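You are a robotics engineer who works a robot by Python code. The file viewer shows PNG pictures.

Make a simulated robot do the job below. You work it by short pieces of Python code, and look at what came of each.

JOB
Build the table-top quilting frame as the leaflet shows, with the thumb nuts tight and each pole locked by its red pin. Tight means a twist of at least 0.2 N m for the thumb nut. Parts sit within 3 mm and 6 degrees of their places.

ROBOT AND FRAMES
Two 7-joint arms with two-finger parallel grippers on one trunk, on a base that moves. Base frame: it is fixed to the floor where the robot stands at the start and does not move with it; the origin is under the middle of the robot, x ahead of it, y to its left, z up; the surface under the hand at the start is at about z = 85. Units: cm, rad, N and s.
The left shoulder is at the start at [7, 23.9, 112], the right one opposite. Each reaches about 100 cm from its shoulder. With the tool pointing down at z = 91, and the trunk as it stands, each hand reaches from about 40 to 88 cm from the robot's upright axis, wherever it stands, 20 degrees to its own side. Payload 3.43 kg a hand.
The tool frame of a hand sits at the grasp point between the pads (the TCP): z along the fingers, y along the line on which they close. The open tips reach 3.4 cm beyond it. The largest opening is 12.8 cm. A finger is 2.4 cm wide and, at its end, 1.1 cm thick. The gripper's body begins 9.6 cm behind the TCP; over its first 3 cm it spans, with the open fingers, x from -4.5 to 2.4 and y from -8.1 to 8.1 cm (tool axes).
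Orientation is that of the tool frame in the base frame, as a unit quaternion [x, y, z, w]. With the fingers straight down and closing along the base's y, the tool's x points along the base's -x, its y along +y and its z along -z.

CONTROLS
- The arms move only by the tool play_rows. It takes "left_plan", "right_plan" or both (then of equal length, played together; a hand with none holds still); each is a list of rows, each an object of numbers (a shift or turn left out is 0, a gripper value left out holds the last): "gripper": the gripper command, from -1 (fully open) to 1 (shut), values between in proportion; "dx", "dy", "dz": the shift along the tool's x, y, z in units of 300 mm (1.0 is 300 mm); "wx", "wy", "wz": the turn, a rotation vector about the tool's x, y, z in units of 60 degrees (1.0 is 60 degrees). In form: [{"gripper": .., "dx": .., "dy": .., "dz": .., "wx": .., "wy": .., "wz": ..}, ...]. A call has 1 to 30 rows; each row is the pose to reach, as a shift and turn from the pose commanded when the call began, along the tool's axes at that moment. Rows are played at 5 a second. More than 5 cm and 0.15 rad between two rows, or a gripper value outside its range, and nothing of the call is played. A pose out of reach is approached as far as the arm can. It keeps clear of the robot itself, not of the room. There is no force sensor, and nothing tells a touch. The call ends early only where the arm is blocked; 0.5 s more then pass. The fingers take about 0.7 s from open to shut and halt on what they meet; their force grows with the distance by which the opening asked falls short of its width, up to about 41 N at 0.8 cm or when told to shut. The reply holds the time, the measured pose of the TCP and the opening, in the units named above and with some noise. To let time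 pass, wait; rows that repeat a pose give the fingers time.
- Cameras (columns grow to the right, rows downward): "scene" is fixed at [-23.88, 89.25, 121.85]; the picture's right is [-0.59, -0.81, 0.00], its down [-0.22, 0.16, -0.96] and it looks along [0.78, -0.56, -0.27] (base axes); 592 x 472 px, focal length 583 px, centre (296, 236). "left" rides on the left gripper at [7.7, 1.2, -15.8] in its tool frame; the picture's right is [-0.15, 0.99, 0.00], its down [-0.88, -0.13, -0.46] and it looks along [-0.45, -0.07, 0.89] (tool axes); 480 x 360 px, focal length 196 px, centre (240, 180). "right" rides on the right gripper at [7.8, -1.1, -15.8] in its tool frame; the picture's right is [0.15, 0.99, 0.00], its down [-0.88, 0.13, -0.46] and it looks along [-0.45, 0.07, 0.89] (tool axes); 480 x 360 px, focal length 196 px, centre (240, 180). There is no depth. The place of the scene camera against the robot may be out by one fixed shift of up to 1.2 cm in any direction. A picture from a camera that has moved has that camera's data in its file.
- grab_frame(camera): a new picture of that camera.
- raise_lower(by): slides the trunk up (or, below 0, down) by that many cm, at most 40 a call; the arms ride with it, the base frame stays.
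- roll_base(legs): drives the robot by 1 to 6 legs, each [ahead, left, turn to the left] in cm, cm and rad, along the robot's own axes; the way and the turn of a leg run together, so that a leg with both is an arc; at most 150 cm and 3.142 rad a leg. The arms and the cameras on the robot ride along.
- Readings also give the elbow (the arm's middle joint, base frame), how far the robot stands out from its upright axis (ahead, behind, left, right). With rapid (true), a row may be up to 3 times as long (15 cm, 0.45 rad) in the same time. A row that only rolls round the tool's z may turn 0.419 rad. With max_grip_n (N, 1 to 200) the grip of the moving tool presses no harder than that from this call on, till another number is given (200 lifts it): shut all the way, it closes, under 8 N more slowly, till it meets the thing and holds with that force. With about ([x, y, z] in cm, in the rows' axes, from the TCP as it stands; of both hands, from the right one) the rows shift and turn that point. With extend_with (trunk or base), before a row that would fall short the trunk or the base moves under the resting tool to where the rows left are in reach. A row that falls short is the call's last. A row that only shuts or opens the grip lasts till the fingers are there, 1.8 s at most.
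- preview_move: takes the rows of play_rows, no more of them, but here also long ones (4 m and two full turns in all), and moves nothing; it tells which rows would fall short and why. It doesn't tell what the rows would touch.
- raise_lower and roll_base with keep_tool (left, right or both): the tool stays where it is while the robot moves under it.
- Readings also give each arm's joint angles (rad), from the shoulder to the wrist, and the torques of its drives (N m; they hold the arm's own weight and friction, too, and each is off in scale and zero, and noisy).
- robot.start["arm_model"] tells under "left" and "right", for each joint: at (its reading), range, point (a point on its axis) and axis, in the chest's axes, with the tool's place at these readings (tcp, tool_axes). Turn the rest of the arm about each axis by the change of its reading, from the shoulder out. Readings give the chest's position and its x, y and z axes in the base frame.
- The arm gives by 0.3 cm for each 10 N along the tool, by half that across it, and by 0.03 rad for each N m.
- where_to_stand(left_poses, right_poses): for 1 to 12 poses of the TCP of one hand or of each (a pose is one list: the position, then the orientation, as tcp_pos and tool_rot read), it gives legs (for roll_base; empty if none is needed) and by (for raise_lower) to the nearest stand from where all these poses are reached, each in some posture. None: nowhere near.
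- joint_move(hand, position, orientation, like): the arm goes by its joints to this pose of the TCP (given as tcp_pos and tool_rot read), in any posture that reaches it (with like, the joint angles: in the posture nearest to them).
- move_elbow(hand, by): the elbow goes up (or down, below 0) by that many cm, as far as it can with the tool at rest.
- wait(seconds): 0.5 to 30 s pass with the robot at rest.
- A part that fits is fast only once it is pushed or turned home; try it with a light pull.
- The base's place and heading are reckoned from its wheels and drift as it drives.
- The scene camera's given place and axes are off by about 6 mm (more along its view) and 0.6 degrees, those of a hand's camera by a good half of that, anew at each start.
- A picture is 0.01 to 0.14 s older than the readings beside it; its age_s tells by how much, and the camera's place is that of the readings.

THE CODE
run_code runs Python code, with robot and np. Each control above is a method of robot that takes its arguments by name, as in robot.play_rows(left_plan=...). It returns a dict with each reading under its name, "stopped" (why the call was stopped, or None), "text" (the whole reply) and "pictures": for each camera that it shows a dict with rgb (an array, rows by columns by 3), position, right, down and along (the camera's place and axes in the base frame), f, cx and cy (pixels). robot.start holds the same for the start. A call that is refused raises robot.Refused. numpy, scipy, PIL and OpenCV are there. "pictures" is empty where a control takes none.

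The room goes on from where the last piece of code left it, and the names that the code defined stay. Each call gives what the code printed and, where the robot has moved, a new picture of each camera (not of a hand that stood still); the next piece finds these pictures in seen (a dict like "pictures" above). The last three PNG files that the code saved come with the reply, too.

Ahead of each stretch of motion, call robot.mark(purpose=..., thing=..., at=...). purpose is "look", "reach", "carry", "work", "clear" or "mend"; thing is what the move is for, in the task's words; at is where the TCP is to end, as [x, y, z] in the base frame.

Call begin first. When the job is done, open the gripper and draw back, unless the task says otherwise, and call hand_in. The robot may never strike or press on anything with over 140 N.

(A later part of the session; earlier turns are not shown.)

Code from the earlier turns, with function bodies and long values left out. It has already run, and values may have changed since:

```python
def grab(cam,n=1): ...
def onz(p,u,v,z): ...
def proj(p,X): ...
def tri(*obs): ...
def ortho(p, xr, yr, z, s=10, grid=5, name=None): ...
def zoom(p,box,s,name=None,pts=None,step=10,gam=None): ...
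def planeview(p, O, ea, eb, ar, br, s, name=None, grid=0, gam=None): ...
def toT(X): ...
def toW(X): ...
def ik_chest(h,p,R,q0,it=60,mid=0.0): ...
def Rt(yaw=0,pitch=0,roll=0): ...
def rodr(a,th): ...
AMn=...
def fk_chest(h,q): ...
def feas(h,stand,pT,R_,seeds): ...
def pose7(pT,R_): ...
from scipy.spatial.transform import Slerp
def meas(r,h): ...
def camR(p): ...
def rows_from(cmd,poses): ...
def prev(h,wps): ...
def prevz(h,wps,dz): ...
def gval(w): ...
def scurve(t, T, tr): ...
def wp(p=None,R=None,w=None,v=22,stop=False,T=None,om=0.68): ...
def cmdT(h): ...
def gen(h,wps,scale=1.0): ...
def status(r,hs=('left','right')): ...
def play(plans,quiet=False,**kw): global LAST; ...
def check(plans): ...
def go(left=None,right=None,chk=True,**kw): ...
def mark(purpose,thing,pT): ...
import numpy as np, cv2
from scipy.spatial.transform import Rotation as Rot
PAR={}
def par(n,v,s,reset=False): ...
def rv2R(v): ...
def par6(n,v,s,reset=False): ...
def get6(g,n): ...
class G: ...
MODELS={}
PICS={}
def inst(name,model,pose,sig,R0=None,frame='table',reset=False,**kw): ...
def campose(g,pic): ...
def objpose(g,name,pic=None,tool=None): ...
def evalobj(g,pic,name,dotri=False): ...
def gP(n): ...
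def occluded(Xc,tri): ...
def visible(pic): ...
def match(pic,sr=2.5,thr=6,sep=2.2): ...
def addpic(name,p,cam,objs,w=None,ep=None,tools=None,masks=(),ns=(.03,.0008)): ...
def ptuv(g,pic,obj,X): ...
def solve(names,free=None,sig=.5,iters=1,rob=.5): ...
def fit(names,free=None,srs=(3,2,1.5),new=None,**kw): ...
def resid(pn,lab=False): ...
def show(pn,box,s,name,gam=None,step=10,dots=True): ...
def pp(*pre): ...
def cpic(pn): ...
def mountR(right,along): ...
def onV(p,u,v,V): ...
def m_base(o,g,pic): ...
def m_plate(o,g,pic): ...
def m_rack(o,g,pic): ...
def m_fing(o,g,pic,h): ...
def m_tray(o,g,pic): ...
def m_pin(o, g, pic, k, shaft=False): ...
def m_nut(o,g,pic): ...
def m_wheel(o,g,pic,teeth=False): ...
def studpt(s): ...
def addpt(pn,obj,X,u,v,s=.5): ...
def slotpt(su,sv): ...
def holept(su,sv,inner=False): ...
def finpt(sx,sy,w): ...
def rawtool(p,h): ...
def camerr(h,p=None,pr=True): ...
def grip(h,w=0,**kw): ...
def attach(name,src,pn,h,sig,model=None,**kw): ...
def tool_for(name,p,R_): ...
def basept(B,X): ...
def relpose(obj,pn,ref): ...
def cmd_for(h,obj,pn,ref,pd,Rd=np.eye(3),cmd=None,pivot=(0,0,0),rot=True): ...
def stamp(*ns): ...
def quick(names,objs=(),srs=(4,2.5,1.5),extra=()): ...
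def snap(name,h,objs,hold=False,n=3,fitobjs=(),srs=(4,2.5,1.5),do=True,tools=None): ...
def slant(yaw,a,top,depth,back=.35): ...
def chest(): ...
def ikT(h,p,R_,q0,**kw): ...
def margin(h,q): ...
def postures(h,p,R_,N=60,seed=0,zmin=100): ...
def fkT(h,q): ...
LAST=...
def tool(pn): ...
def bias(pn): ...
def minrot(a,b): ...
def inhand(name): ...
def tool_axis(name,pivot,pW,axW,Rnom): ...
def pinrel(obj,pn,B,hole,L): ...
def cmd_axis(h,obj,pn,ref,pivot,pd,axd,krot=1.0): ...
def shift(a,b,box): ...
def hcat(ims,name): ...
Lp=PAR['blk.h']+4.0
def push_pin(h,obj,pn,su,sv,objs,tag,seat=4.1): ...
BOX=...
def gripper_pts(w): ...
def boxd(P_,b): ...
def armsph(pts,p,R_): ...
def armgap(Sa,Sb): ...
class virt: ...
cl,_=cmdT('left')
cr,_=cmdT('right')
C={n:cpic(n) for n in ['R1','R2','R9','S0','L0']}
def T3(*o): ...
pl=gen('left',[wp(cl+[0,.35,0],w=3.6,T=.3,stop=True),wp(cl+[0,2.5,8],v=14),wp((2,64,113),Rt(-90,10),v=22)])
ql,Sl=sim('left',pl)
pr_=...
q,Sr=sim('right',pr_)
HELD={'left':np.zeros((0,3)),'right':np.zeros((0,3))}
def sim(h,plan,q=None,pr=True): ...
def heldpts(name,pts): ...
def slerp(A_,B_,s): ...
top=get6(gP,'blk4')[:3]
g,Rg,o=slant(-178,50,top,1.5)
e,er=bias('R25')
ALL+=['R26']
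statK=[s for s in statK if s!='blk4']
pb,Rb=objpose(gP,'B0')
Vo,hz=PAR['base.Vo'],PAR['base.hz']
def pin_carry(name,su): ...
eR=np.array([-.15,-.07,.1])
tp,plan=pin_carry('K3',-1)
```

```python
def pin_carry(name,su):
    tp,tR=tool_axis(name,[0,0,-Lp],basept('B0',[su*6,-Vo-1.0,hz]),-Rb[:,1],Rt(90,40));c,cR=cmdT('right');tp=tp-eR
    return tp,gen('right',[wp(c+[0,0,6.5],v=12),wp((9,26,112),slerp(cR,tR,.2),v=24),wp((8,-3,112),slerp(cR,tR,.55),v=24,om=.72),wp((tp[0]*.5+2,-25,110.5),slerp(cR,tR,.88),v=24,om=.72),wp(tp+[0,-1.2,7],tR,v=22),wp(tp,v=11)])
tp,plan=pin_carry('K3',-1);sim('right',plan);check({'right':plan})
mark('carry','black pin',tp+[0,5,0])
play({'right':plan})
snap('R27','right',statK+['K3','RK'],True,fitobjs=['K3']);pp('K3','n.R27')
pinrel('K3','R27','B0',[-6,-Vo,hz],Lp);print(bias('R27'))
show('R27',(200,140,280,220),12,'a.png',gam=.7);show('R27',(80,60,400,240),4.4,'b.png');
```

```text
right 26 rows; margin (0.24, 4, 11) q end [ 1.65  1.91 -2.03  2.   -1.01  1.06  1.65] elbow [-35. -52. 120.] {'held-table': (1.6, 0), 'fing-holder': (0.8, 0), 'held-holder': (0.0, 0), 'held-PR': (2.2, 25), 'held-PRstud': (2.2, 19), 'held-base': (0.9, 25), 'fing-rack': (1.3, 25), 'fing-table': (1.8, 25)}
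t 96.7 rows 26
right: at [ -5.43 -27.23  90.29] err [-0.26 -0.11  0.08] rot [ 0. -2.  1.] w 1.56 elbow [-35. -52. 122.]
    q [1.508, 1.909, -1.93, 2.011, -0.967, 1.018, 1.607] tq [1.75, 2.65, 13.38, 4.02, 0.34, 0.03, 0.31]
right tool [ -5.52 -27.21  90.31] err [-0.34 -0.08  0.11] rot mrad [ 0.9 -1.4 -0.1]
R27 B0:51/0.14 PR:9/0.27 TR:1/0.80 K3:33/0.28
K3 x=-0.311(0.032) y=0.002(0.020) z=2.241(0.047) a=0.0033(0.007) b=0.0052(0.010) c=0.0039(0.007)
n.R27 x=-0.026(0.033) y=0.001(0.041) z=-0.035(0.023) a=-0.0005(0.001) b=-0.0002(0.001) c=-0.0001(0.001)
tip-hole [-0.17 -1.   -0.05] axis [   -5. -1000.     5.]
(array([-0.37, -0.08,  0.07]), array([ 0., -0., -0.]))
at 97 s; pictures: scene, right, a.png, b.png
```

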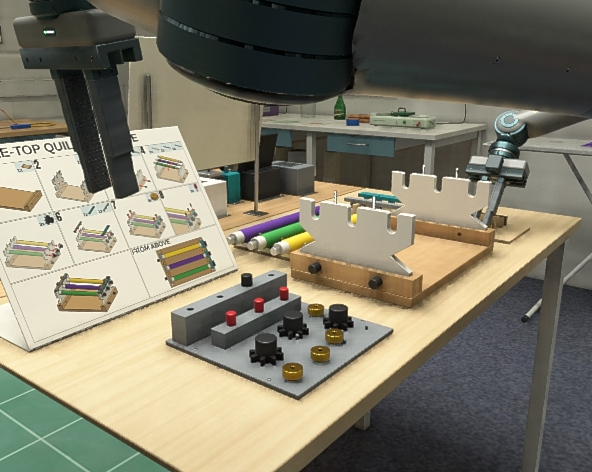

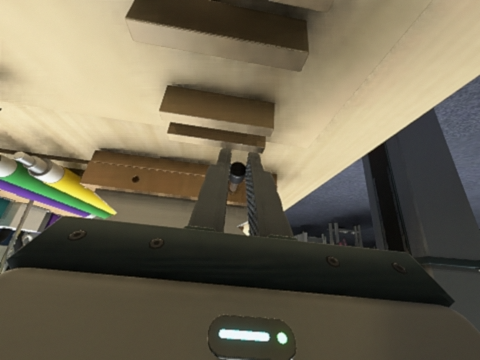

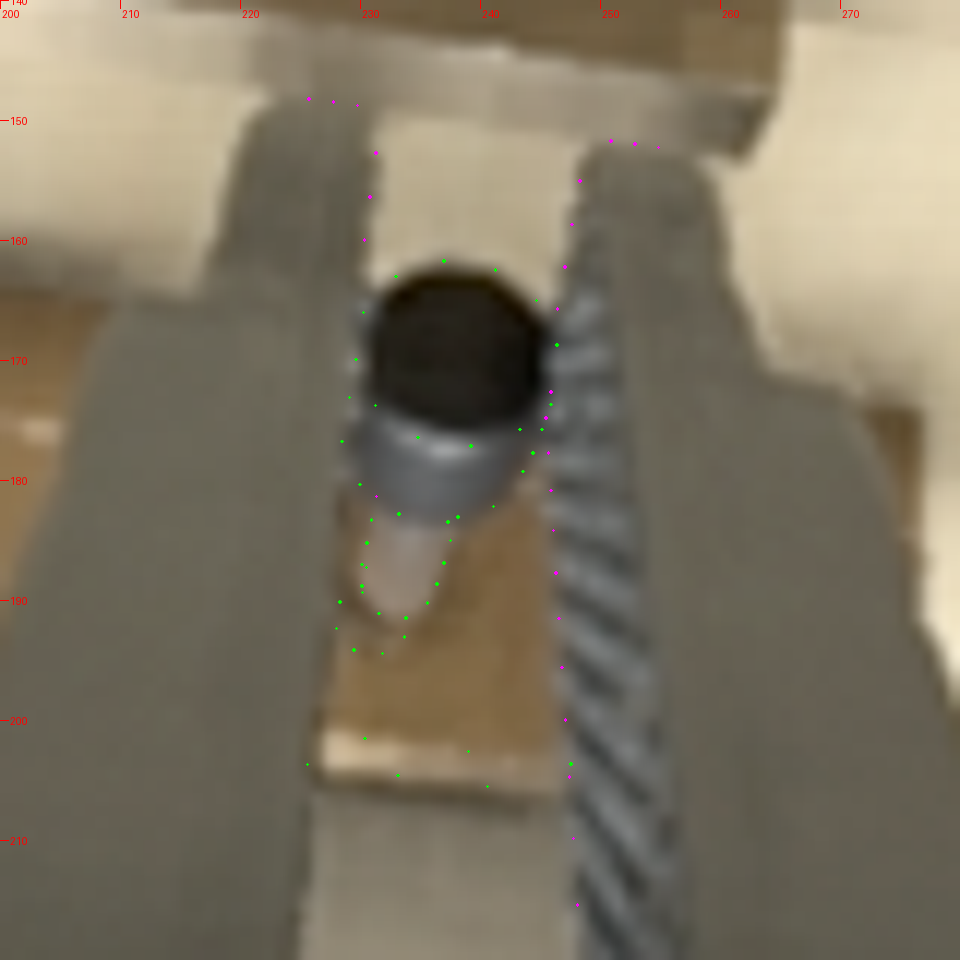

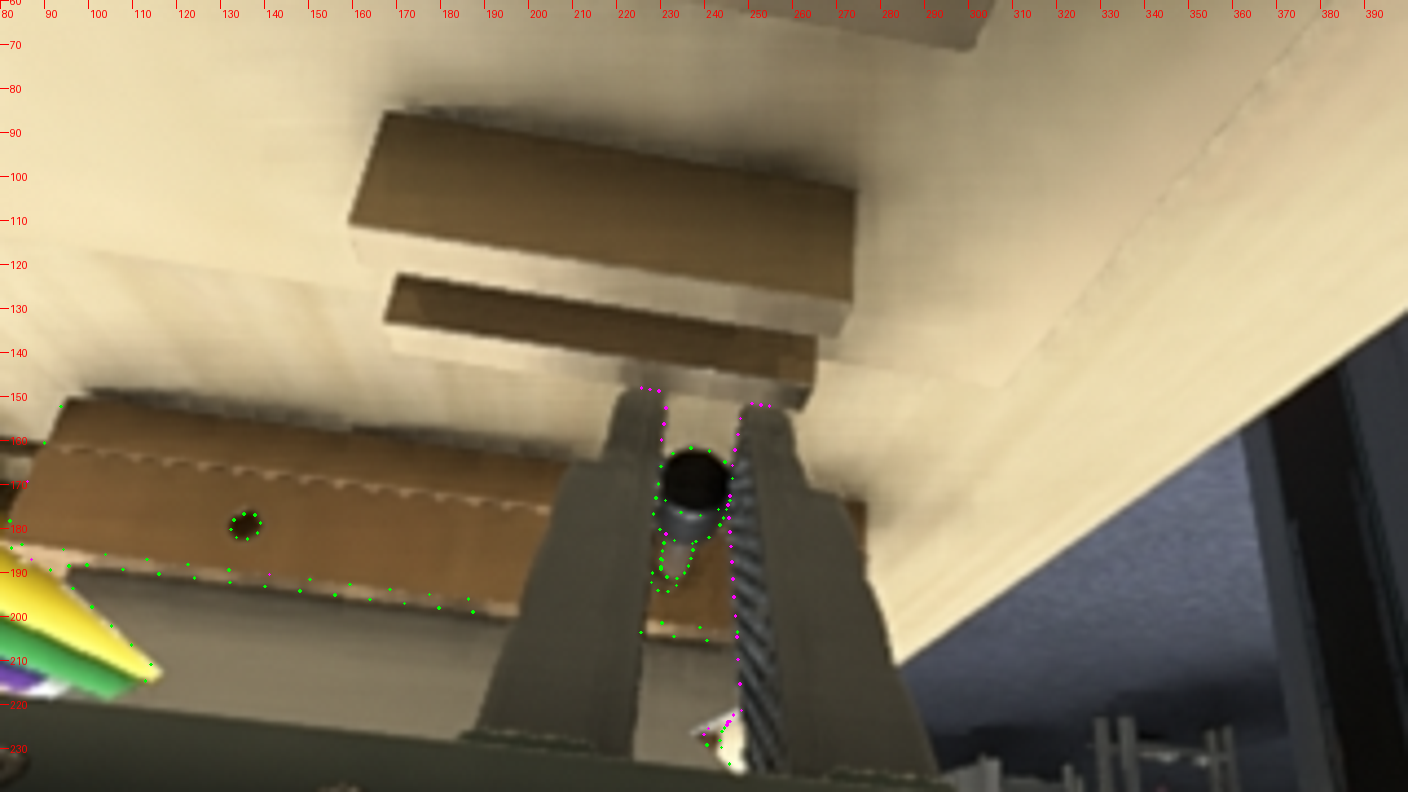

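```python
ALL+=['R27'];Sa=grab('scene',3)
push_pin('right','K3','R27',-1,-1,statK+['RK'],'R28',seat=4.0)
Sb=grab('scene',3);print('base shift px',shift(Sa,Sb,(295,225,425,305)))
show('R28b',(80,100,320,230),6,'a.png',gam=.7);
```

```text
t 98.3 rows 6
right: at [ -5.12 -25.67  90.26] err [-0.11 -0.15  0.01] rot [-1.  1.  5.] w 1.56 elbow [-34. -52. 122.]
    q [1.492, 1.887, -1.922, 2.046, -0.986, 0.981, 1.655] tq [2.81, 2.57, 13.33, 2.92, 0.59, -0.38, 0.26]
right tool [ -5.26 -25.58  90.37] err [-0.25 -0.05  0.12] rot mrad [-1.2 -1.4  2.4]
R28a B0:52/0.15 PR:9/0.21 K3:27/0.30
tip-hole [ 0.07  0.64 -0.01] axis [   -3. -1000.     7.]
(array([-0.28, -0.04,  0.08]), array([-0., -0.,  0.]))
t 100.3 rows 9
right: at [ -5.27 -22.26  90.34] err [-0.16 -0.44  0.08] rot [-3. -1. -1.] w 1.56 elbow [-33. -52. 122.]
    q [1.459, 1.854, -1.906, 2.128, -1.04, 0.901, 1.759] tq [2.52, 3.64, 12.74, 6.86, 1.12, -0.08, 0.18]
right tool [ -5.3  -22.17  90.33] err [-0.19 -0.36  0.07] rot mrad [-4.6 -2.8 -2.2]
R28b B0:51/0.15 PR:10/0.22 K3:22/0.59
tip-hole [ 0.06  4.02 -0.03] axis [   -7. -1000.    10.]
(array([-0.26, -0.36,  0.08]), array([-0., -0., -0.]))
base shift px (array([-0.03,  0.02]), 0.996)
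at 100 s; pictures: scene, right, a.png
```

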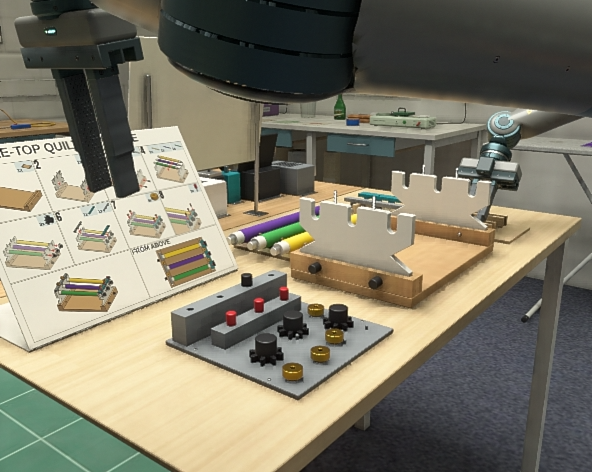

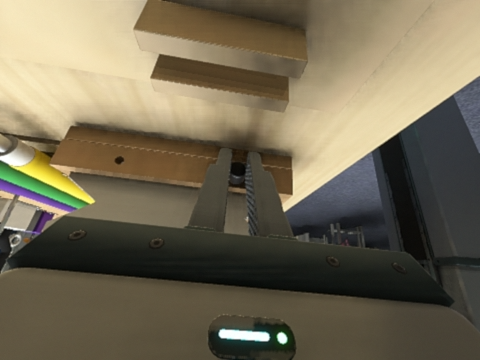

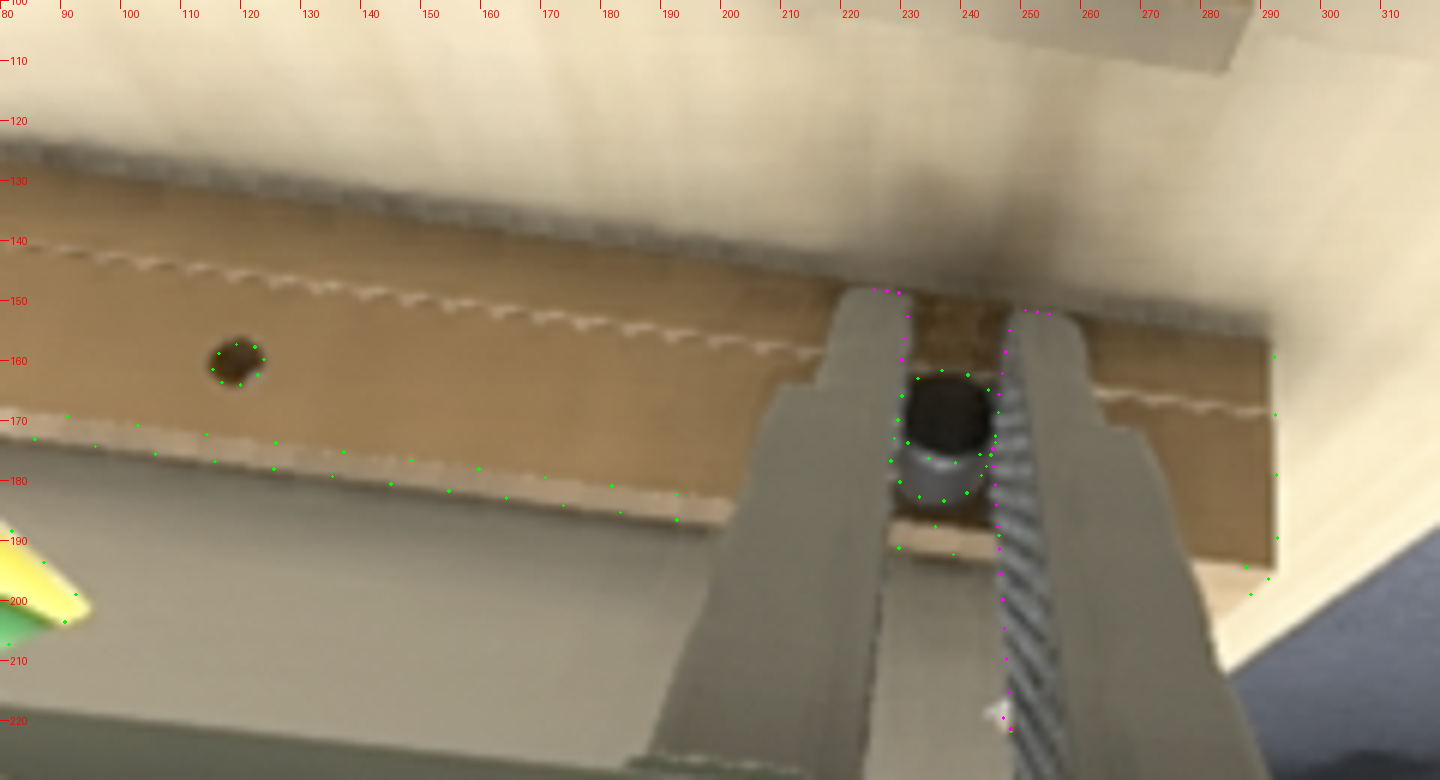

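```python
ALL+=['R28a'];HELD['right']=np.zeros((0,3))
inst('KR1','pin',[-6,-Vo-1.8,hz,0,0,0],[.05,.3,.05,0,0,0],R0=minrot([0,0,1],[0,-1,0]),frame='B0',k='blk');statK+=['KR1']
c,cR=cmdT('right')
top=get6(gP,'blk3')[:3];g,Rg,o=slant(-174,50,top,1.5);e,er=bias('R26');e=e*[.85,1,1]
mark('clear','black pin',c+[0,-3,8])
go(right=[wp(c+[0,-.3,0],w=3.6,T=.3,stop=True),wp(c+[0,-2.5,5],v=12)],chk=False,quiet=True)
snap('R29','right',statK+['RK'],fitobjs=['KR1']);pp('KR1');ALL+=['R29']
plan=gen('right',[wp((-1,-25,110),slerp(cR,Rg,.12),v=22),wp((8,-3,111),slerp(cR,Rg,.45),v=24,om=.72),wp((8,26,110),slerp(cR,Rg,.85),v=24,om=.72),wp(g-e+[0,0,6],Rg,v=22),wp(g-e,v=8)]);sim('right',plan);check({'right':plan})
mark('reach','black pin',g)
play({'right':plan})
snap('R30','right',statK);print('tool - goal',tool('R30')[0]-g);ALL+=['R30']
show('R29',(80,100,320,230),6,'a.png',gam=.7);
```

```text
right tool [ -5.34 -24.17  95.36] err [-0.23  0.15  0.1 ] rot mrad [-3.5  1.5 -1.9]
R29 B0:59/0.13 PL:4/0.48 PR:29/0.32 TR:2/0.50 nut2:1/0.11 KR1:19/0.44 Fright:37/0.22
KR1 x=-5.960(0.038) y=-20.990(0.120) z=3.577(0.049) a=0.0000(0.000) b=0.0000(0.000) c=0.0000(0.000)
right 24 rows; margin (0.22, 4, 10) q end [ 1.55 -0.05 -1.92  1.83 -2.43  1.71  2.15] elbow [  4.   7. 120.] {'fing-holder': (0.3, 23)}
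t 108.1 rows 24
right: at [ 6.13 36.87 93.55] err [-0.02 -0.05 -0.02] rot [-0. -2. -3.] w 3.54 elbow [  4.   8. 121.]
    q [1.587, -0.045, -1.948, 1.868, -2.402, 1.709, 2.199] tq [18.82, 2.27, 12.55, 2.21, -0.7, 0.62, 0.21]
right tool [ 6.04 36.99 93.57] err [-0.11  0.07  0.  ] rot mrad [-0.6 -0.5 -2.7]
R30 B0:26/0.36 PL:19/0.44 TR:61/0.13 red1:24/0.16 red3:13/0.18 blk3:22/0.17 KL2:22/0.15 Fright:39/0.22
tool - goal [ 0.02 -0.05 -0.05]
at 108 s; pictures: scene, right, left, a.png
```

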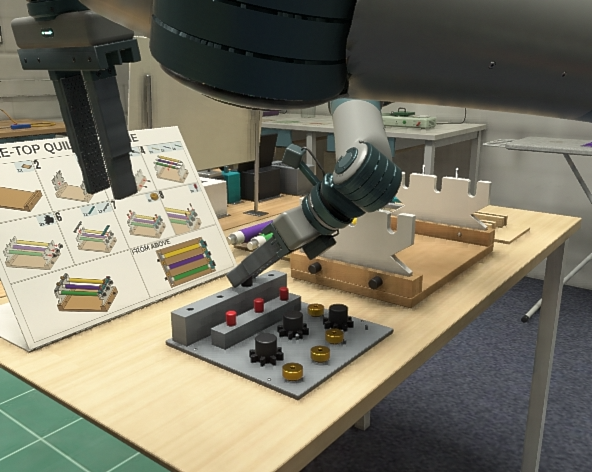

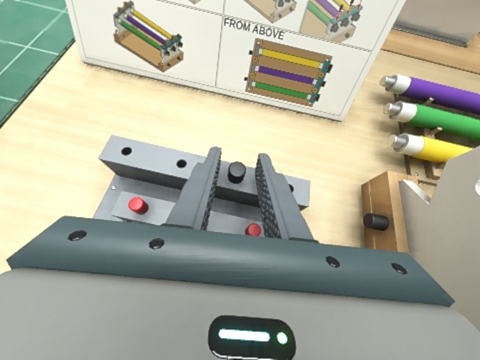

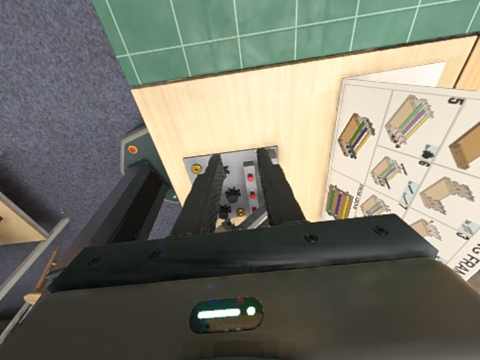

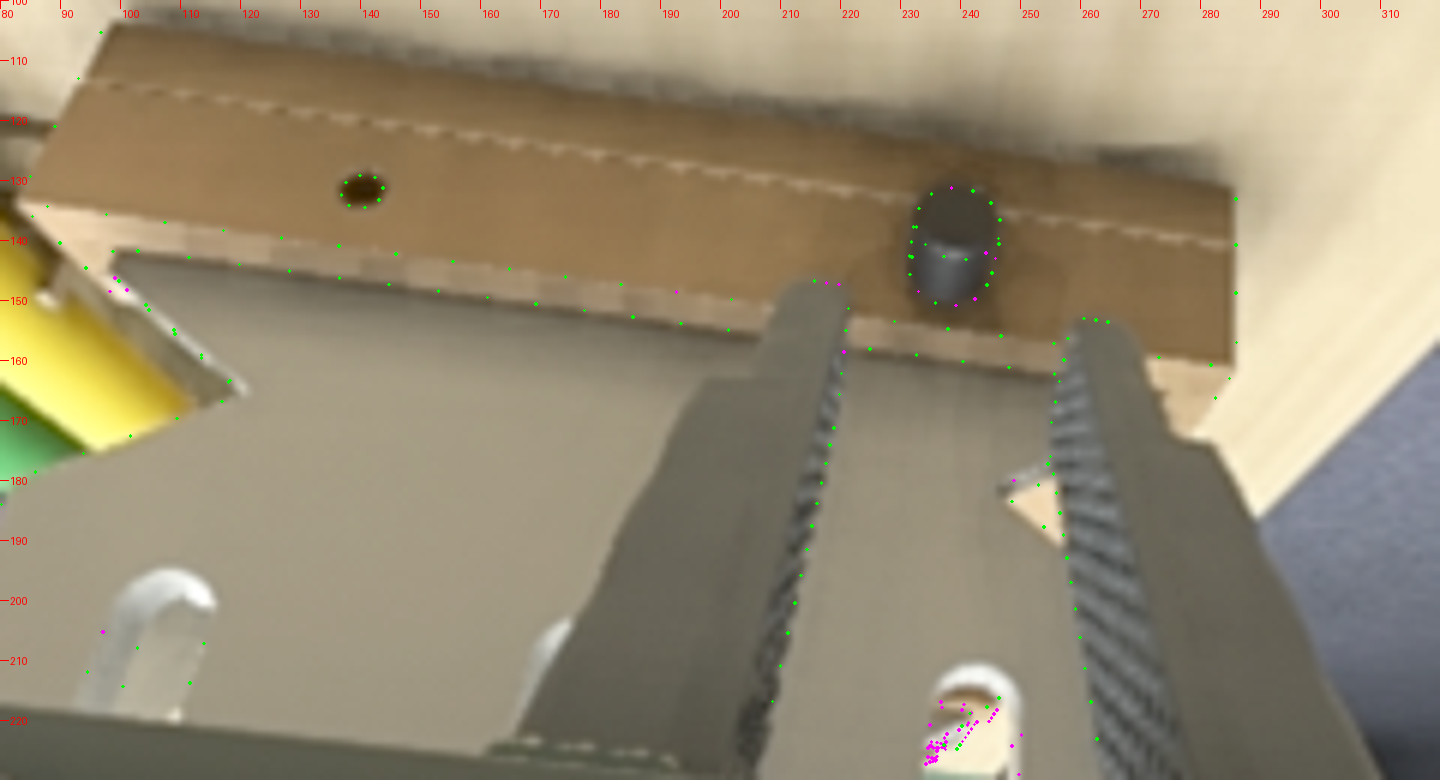

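```python
grip('right',0)
attach('K4','blk3','R30','right',[.05,.03,.05,.008,.015,.008],shaft=True);par('K4.y',0.01,.03,True);print(get6(gP,'K4'))
statK=[s for s in statK if s!='blk3'];HELD['right']=heldpts('K4',[[0,0,-z] for z in(2,3,4,5,5.8)])
eR=np.array([-.25,-.07,.08])
tp,plan=pin_carry('K4',1);sim('right',plan);check({'right':plan})
mark('carry','black pin',tp+[0,5,0])
play({'right':plan})
snap('R31','right',statK+['K4','RK'],True,fitobjs=['K4']);pp('K4','n.R31')
pinrel('K4','R31','B0',[6,-Vo,hz],Lp);print(bias('R31'))
show('R31',(200,140,280,220),12,'a.png',gam=.7);zoom(R31,(20,120,230,230),6.5,'b.png',gam=.7);
```

```text
t 108.7 rows 1
right: at [ 6.14 36.92 93.54] err [-0.01 -0.01 -0.03] rot [-2.  0. -3.] w 1.62 elbow [  4.   8. 121.]
    q [1.587, -0.047, -1.948, 1.864, -2.4, 1.709, 2.197] tq [18.23, 1.58, 13.97, 2.65, -0.56, 0.55, 0.25]
[-0.25  0.01  2.12  0.    0.    0.  ]
right 26 rows; margin (0.24, 4, 11) q end [ 1.3   1.63 -1.7   1.71 -0.84  1.05  1.57] elbow [-23. -50. 121.] {'held-table': (1.6, 0), 'fing-holder': (0.7, 0), 'held-holder': (0.0, 0), 'held-PR': (2.1, 25), 'held-PRstud': (2.2, 19), 'held-base': (0.8, 25), 'fing-table': (1.8, 25)}
t 115.0 rows 26
right: at [  6.72 -27.03  90.22] err [-0.19 -0.1   0.04] rot [-6.  2. -2.] w 1.59 elbow [-24. -50. 122.]
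    q [1.213, 1.639, -1.606, 1.719, -0.843, 1.044, 1.578] tq [6.28, 8.58, 14.43, 3.04, 0.31, -0.02, 0.3]
right tool [  6.7  -26.92  90.29] err [-0.21 -0.    0.11] rot mrad [-4.5  1.2 -1.3]
R31 B0:38/0.17 PR:8/0.63 KR1:19/0.78 K4:28/0.24
K4 x=-0.275(0.031) y=0.009(0.019) z=2.116(0.046) a=0.0026(0.007) b=-0.0025(0.014) c=0.0031(0.007)
n.R31 x=-0.091(0.027) y=0.003(0.035) z=0.059(0.022) a=0.0002(0.001) b=0.0006(0.001) c=0.0009(0.001)
tip-hole [-0.03 -0.92  0.1 ] axis [   -4. -1000.     2.]
(array([-0.3 ,  0.  ,  0.17]), array([-0.,  0., -0.]))
at 115 s; pictures: scene, right, a.png, b.png
```

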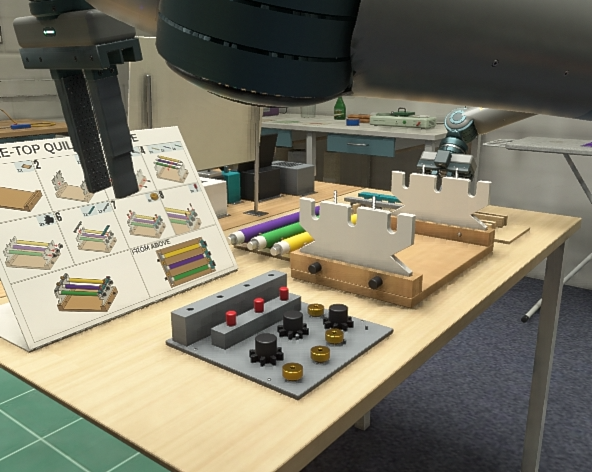

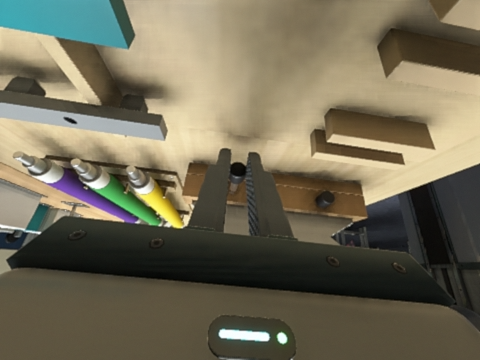

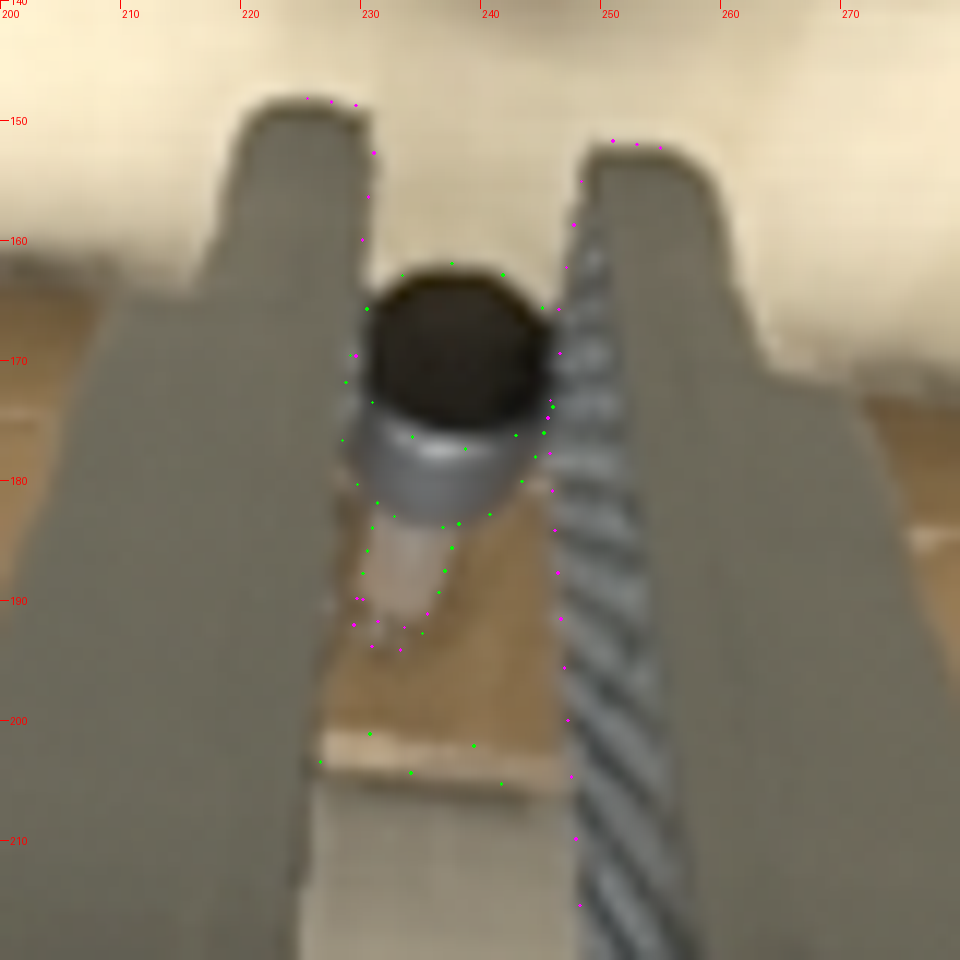

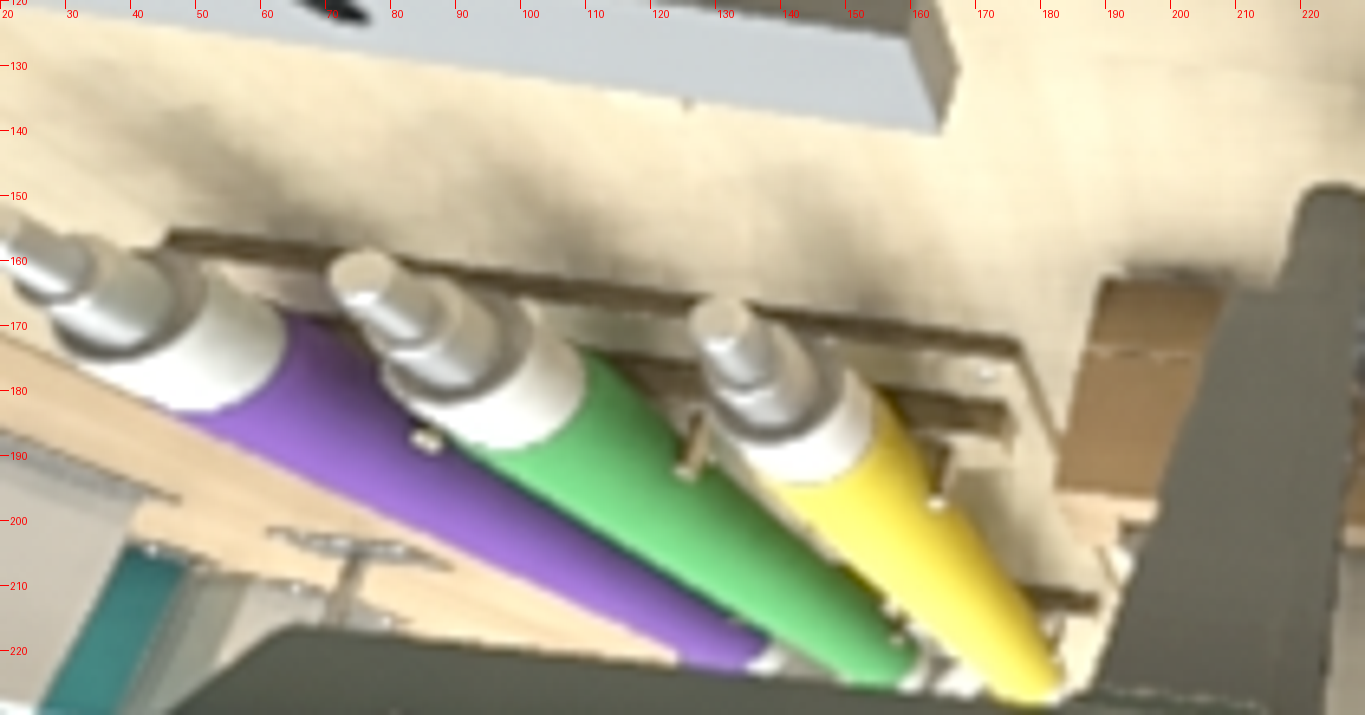

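```python
ALL+=['R31']
fit(ALL,new=['R31','R29','R30'],srs=(1.5,));resid('R31');pp('KR1','K4','he.right','base')
pinrel('K4','R31','B0',[6,-PAR['base.Vo'],PAR['base.hz']],Lp)
push_pin('right','K4','R31',1,-1,statK+['RK'],'R32',seat=4.02)
show('R32b',(160,100,400,230),6,'a.png',gam=.7);
```

```text
R31 B0:38/0.17 PR:8/0.66 KR1:18/0.42 K4:30/0.24
KR1 x=-5.946(0.034) y=-20.921(0.089) z=3.545(0.042) a=0.0000(0.000) b=0.0000(0.000) c=0.0000(0.000)
K4 x=-0.286(0.032) y=0.011(0.019) z=2.111(0.046) a=0.0022(0.007) b=-0.0029(0.014) c=0.0027(0.007)
he.right x=-0.499(0.019) y=0.126(0.010) z=0.633(0.029) a=-0.0028(0.000) b=0.0014(0.001) c=0.0016(0.001)
base L=12.126(0.007) Vo=19.174(0.009) Ls=11.031(0.010) Vs=17.319(0.008) sw=0.588(0.004) zb=1.859(0.034) zr=4.921(0.031) hU=5.992(0.011) hz=3.588(0.033) hr=0.399(0.008)
tip-hole [-0.04 -0.92  0.1 ] axis [   -5. -1000.     2.]
t 116.5 rows 6
right: at [  6.72 -25.39  90.18] err [-0.22  0.01  0.1 ] rot [ 1. -2.  1.] w 1.59 elbow [-23. -50. 121.]
    q [1.206, 1.63, -1.602, 1.752, -0.853, 1.011, 1.606] tq [6.63, 8.37, 13.17, 2.64, 0.46, -0.09, 0.15]
right tool [  6.57 -25.46  90.22] err [-0.37 -0.06  0.14] rot mrad [ 1.7 -3.2 -0.5]
R32a B0:44/0.20 PR:7/0.62 KR1:16/0.36 K4:26/0.30
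tip-hole [-0.06  0.59  0.02] axis [   -5. -1000.    -4.]
(array([-0.35, -0.01,  0.14]), array([ 0., -0., -0.]))
t 118.8 rows 10
right: at [  6.82 -22.12  90.05] err [-0.16 -0.49 -0.01] rot [-3. -3. -3.] w 1.59 elbow [-22. -50. 121.]
    q [1.197, 1.602, -1.581, 1.824, -0.913, 0.956, 1.71] tq [8.33, 7.15, 15.33, 5.05, 0.99, -0.35, 0.2]
right tool [  6.77 -21.96  90.19] err [-0.2  -0.34  0.13] rot mrad [-3.  -2.9 -0.4]
R32b B0:44/0.17 PR:12/0.41 KR1:17/0.72 K4:22/0.53
tip-hole [ 0.09  4.04 -0.06] axis [   -4. -1000.     1.]
(array([-0.25, -0.33,  0.11]), array([-0., -0., -0.]))
at 119 s; pictures: scene, right, a.png
```

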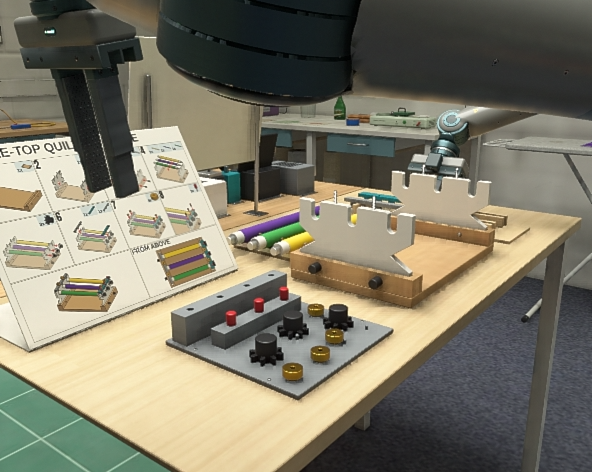

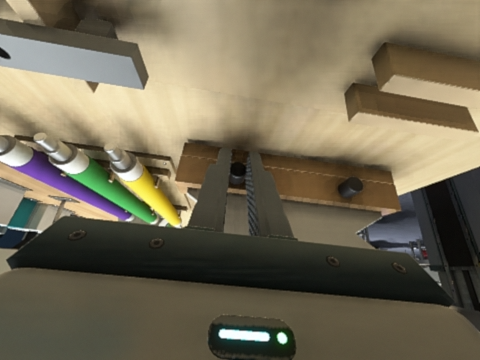

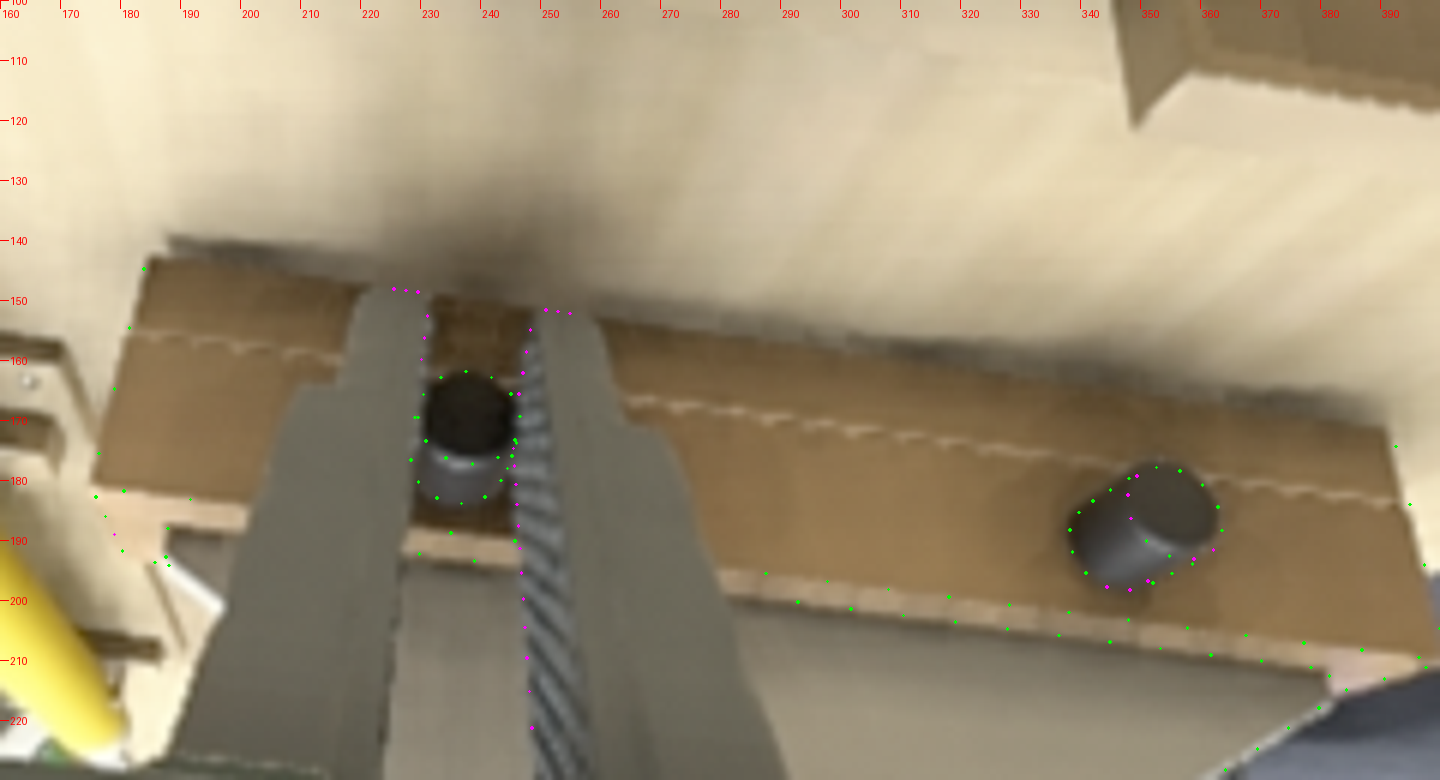

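```python
ALL+=['R32a']
inst('KR2','pin',[6,-Vo-1.8,hz,0,0,0],[.05,.3,.05,0,0,0],R0=minrot([0,0,1],[0,-1,0]),frame='B0',k='blk');statK+=['KR2']
for k,v,s in [('r',1.4,.2),('a',14.4,.5),('rc',1.25,.2),('c',16.5,.4),('rj',.78,.1),('jl',18.2,.4),('jr',18.2,.4),('rs',.5,.1),('s',19.8,.4)]: par('pole.'+k+'_',v,s)
def m_pole(o,g,pic):
    r,a,rc,c,rj,jl,jr,rs,s=[g('pole.'+k+'_') for k in('r','a','rc','c','rj','jl','jr','rs','s')]
    o.cyl([0,0,0],2,r,-a,a,24,(.6,.6),'sleeve',nr=14)
    o.cyl([0,0,0],2,rc,a,c,2,(0,1),'collar',nr=14,bev=.05);o.cyl([0,0,0],2,rc,-c,-a,2,(1,0),'collar',nr=14,bev=.05)
    o.cyl([0,0,0],2,rj,c,jl,2,(0,.7),'journal',nr=10,bev=.08);o.cyl([0,0,0],2,rj,-jr,-c,2,(.7,0),'journal',nr=10,bev=.08)
    o.cyl([0,0,0],2,rs,-s,-jr,2,(.7,0),'spigot',nr=8,bev=.08)
MODELS['pole']=m_pole
RV=minrot([0,0,1],[0,1,0])
def TP(obs): return T3(*obs)
for n in('R25','R31','R1','S0'): C[n]=cpic(n)
print('left ends');gl=T3(('S0',250,246.3),('R1',269.7,202.5),('R25',332,105.5));yl=T3(('S0',273,251.3),('R1',271,184),('R25',336.5,134.5));pl_=T3(('S0',229,241.5),('R1',269,219.5),('R25',330,78.5))
print('right ends');T3(('R31',76,162),('R0',177.5,216.5));T3(('R31',130.5,168.7),('R0',171.5,200));T3(('R31',19,156.5),('R1',144,221))
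for n,X in(('PY',yl),('PG',gl),('PP',pl_)): inst(n,'pole',[X[0]+.05,X[1]-18.2,88.6,0,0,0],[.5,.5,.5,.003,0,.02],R0=RV,reset=True)
PP_=[n for n in['S0','R0','R1','L1','L0','R2','L12','R25','R26','R30','R27','R31','R32a','L23','L24a']]
for n in PP_: PICS[n]['objs']=[o for o in PICS[n]['objs'] if o not in('PY','PG','PP')]+['PY','PG','PP']
fr=lambda k:k.startswith(('pole.','PY.','PG.','PP.'))
fit(PP_,free=fr,srs=(4,3,2,1.5));pp('pole','PY','PG','PP')
show('R31',(0,135,200,230),7,'a.png');show('R26',(320,50,480,160),8,'b.png');show('R1',(130,165,290,235),8,'c.png');
```

```text
left ends
[24.79 17.02 88.39] [-0.3 -0.1 -0.1 -0.2  0.1  0. ]
[18.7  17.01 88.59] [ 0.4 -0.5 -0.3  0.1 -1.3  0.1]
[30.79 17.04 88.48] [-1.3 -1.  -0.1 -0.4  0.2  1.2]
right ends
[ 24.49 -20.88  88.47] [-0.2  0.   0.  -0.1]
[ 18.59 -20.9   88.43] [-0.1  0.   0.  -0.1]
[ 30.41 -20.8   88.67] [-0.4  0.1  0.1 -0.1]
pole r_=1.445(0.004) a_=14.583(0.018) rc_=1.297(0.005) c_=16.630(0.012) rj_=0.791(0.006) jl_=18.044(0.020) jr_=18.100(0.031) rs_=0.479(0.010) s_=19.615(0.027)
PY x=18.794(0.010) y=-1.035(0.018) z=88.412(0.009) a=0.0010(0.001) b=0.0000(0.000) c=-0.0028(0.001)
PG x=24.782(0.013) y=-1.049(0.020) z=88.432(0.009) a=0.0007(0.001) b=0.0000(0.000) c=-0.0013(0.001)
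PP x=30.756(0.014) y=-1.097(0.020) z=88.411(0.009) a=-0.0000(0.001) b=0.0000(0.000) c=-0.0028(0.001)
at 119 s; pictures: a.png, b.png, c.png
```

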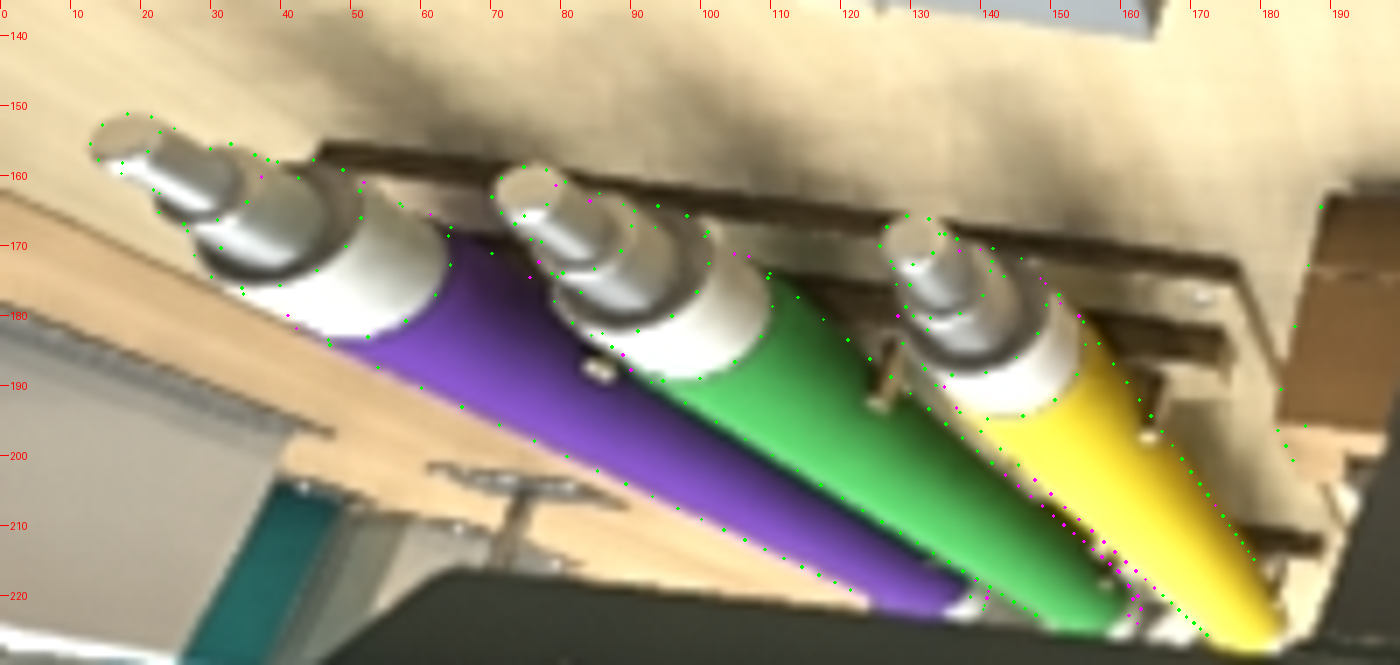

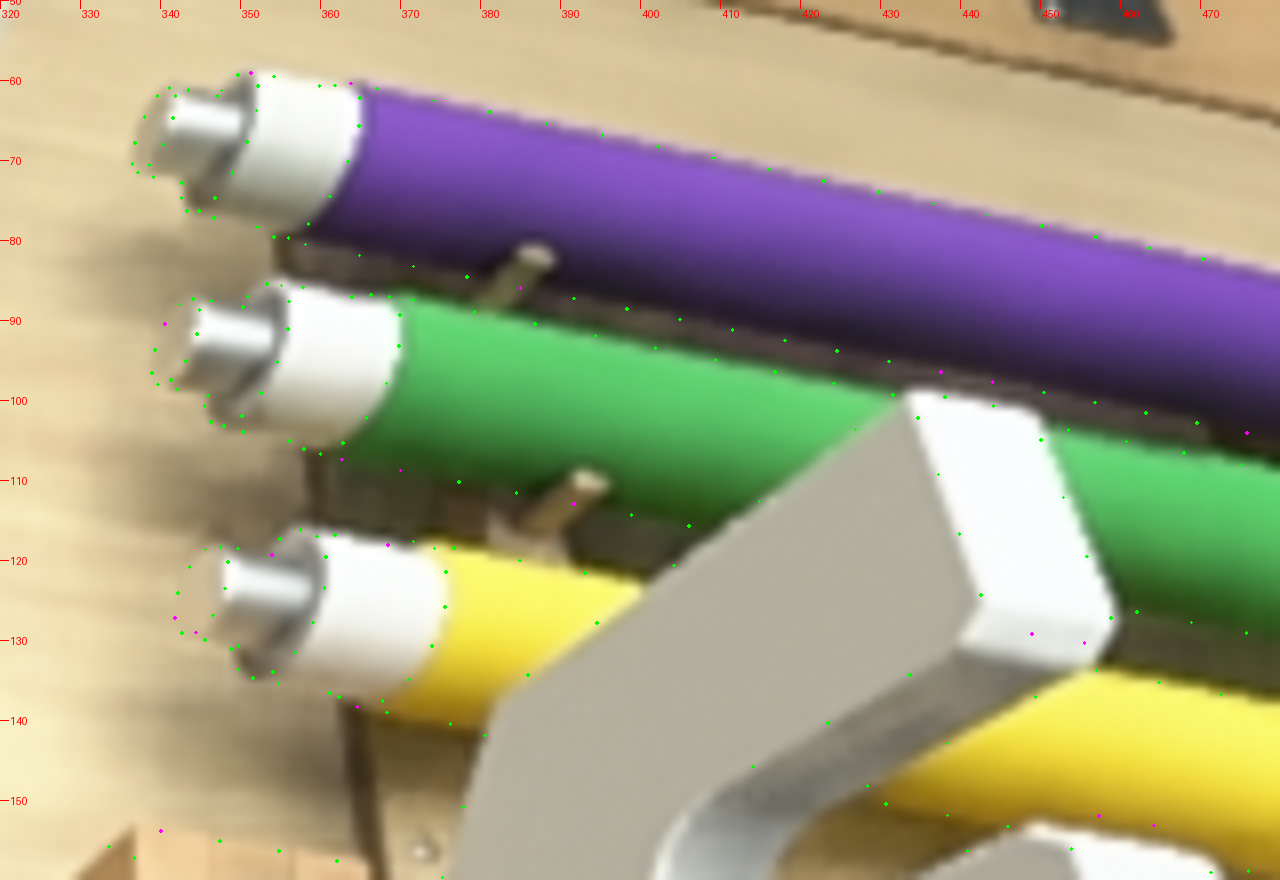

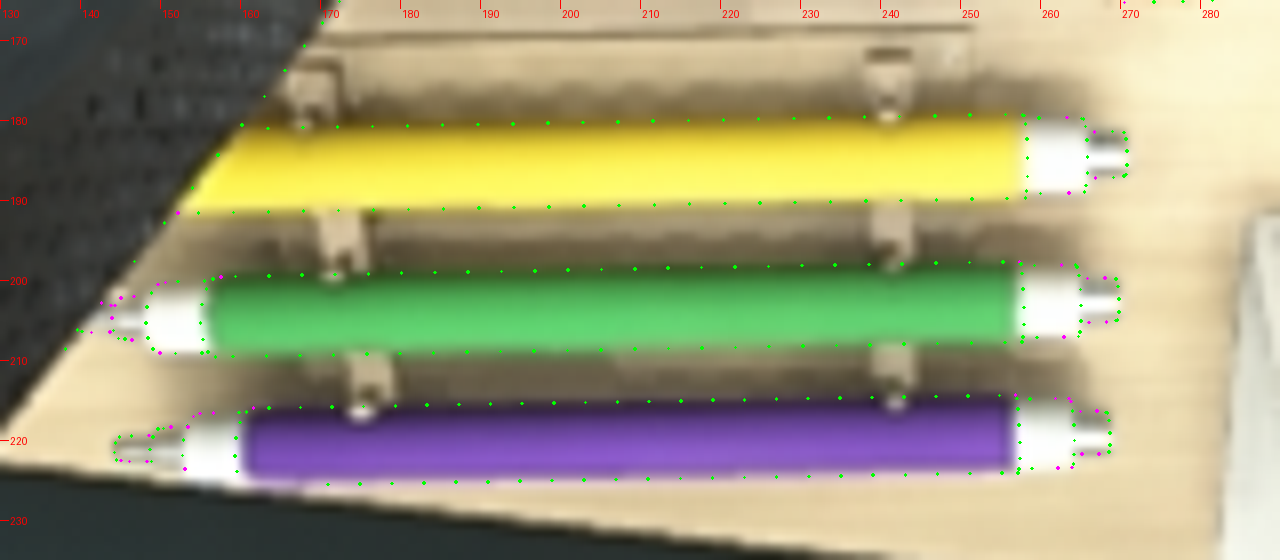

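```python
HELD['right']=np.zeros((0,3))
c,cR=cmdT('right')
pG,RG=objpose(gP,'PG');g=pG+[0,-.2,2.2];Rg=rv2R([0,0,PAR['PG.c']])@Rt(90)
mark('clear','black pin',c+[0,-3,8])
go(right=[wp(c+[0,-.3,0],w=3.6,T=.3,stop=True),wp(c+[0,-2.5,5],v=12)],chk=False,quiet=True)
stat5=statK+['RK','PY','PG','PP']
snap('R33','right',stat5,fitobjs=['KR2']);pp('KR2');ALL+=['R33']
plan=gen('right',[wp((14,-22,107),slerp(cR,Rg,.5),v=20),wp(g+[0,0,14],Rg,w=4.4,v=22)]);sim('right',plan);check({'right':plan})
mark('reach','green pole',g)
play({'right':plan})
snap('R34','right',stat5);ALL+=['R34'];print(bias('R34'))
S34=grab('scene',3);addpic('S34',S34,'scene',stat5+['Fright'],tools={'right':'R34'});quick(['S34']);ALL+=['S34']
fit(ALL,new=['R33','R34','S34'],srs=(1.5,));pp('PL','PR','PG','pole','KR1','KR2','B0')
show('R34',(100,0,400,250),4.6,'a.png');
```

```text
right tool [  6.67 -23.97  95.05] err [-0.3   0.16 -0.01] rot mrad [-1.5 -1.9  0.2]
R33 B0:45/0.12 PL:10/0.81 PR:26/0.15 TR:4/0.44 KR1:22/0.69 KR2:22/0.54 PY:70/0.33 PG:90/0.27 PP:94/0.25 Fright:37/0.20
KR2 x=6.047(0.036) y=-21.131(0.118) z=3.569(0.049) a=0.0000(0.000) b=0.0000(0.000) c=0.0000(0.000)
right 11 rows; margin (0.25, 6, 10) q end [ 1.56  0.78 -1.38  1.47 -1.6   1.76  2.55] elbow [  4. -27. 122.] {'fing-PR': (2.7, 2)}
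t 123.9 rows 11
right: at [ 24.55  -1.2  104.72] err [-0.23  0.05  0.09] rot [-3. -2. -5.] w 4.4 elbow [  3. -27. 123.]
    q [1.574, 0.796, -1.396, 1.504, -1.587, 1.744, 2.566] tq [18.99, 2.87, 14.4, 2.6, -0.2, -0.09, 0.28]
right tool [ 24.5   -1.17 104.71] err [-0.28  0.08  0.08] rot mrad [-0.7 -3.1 -3.2]
R34 B0:126/0.23 PL:1/0.09 PR:22/0.15 PY:78/0.33 PG:80/0.28 PP:38/0.18 Fright:35/0.12
(array([-0.31,  0.1 ,  0.11]), array([-0., -0., -0.]))
S34 B0:122/0.16 PL:84/0.22 PR:58/0.22 TR:151/0.10 nut1:40/0.25 nut2:39/0.25 nut3:39/0.41 nut4:37/0.23 wh1:24/0.25 wh2:20/0.18 wh3:24/0.23 red1:25/0.27 red2:25/0.20 red3:23/0.25 KL1:24/0.18 KL2:25/0.29 PY:36/0.23 PG:44/0.17 PP:55/0.42
PL x=0.005(0.012) y=17.406(0.019) z=14.928(0.028) a=-0.0064(0.002) b=-0.0021(0.001) c=-0.0008(0.001)
PR x=0.027(0.015) y=-17.274(0.022) z=14.907(0.029) a=-0.0010(0.003) b=0.0005(0.001) c=0.0004(0.002)
PG x=24.776(0.017) y=-1.069(0.021) z=88.408(0.021) a=-0.0001(0.001) b=0.0000(0.000) c=-0.0030(0.001)
pole r_=1.438(0.003) a_=14.556(0.016) rc_=1.300(0.005) c_=16.630(0.012) rj_=0.792(0.006) jl_=18.037(0.019) jr_=18.095(0.026) rs_=0.475(0.008) s_=19.621(0.024)
KR1 x=-5.933(0.032) y=-20.904(0.064) z=3.524(0.036) a=0.0000(0.000) b=0.0000(0.000) c=0.0000(0.000)
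KR2 x=6.044(0.035) y=-21.098(0.123) z=3.570(0.049) a=0.0000(0.000) b=0.0000(0.000) c=0.0000(0.000)
B0 x=0.488(0.012) y=0.446(0.012) z=85.156(0.032) a=-0.0001(0.000) b=-0.0003(0.000) c=0.0078(0.000)
at 124 s; pictures: scene, right, a.png
```

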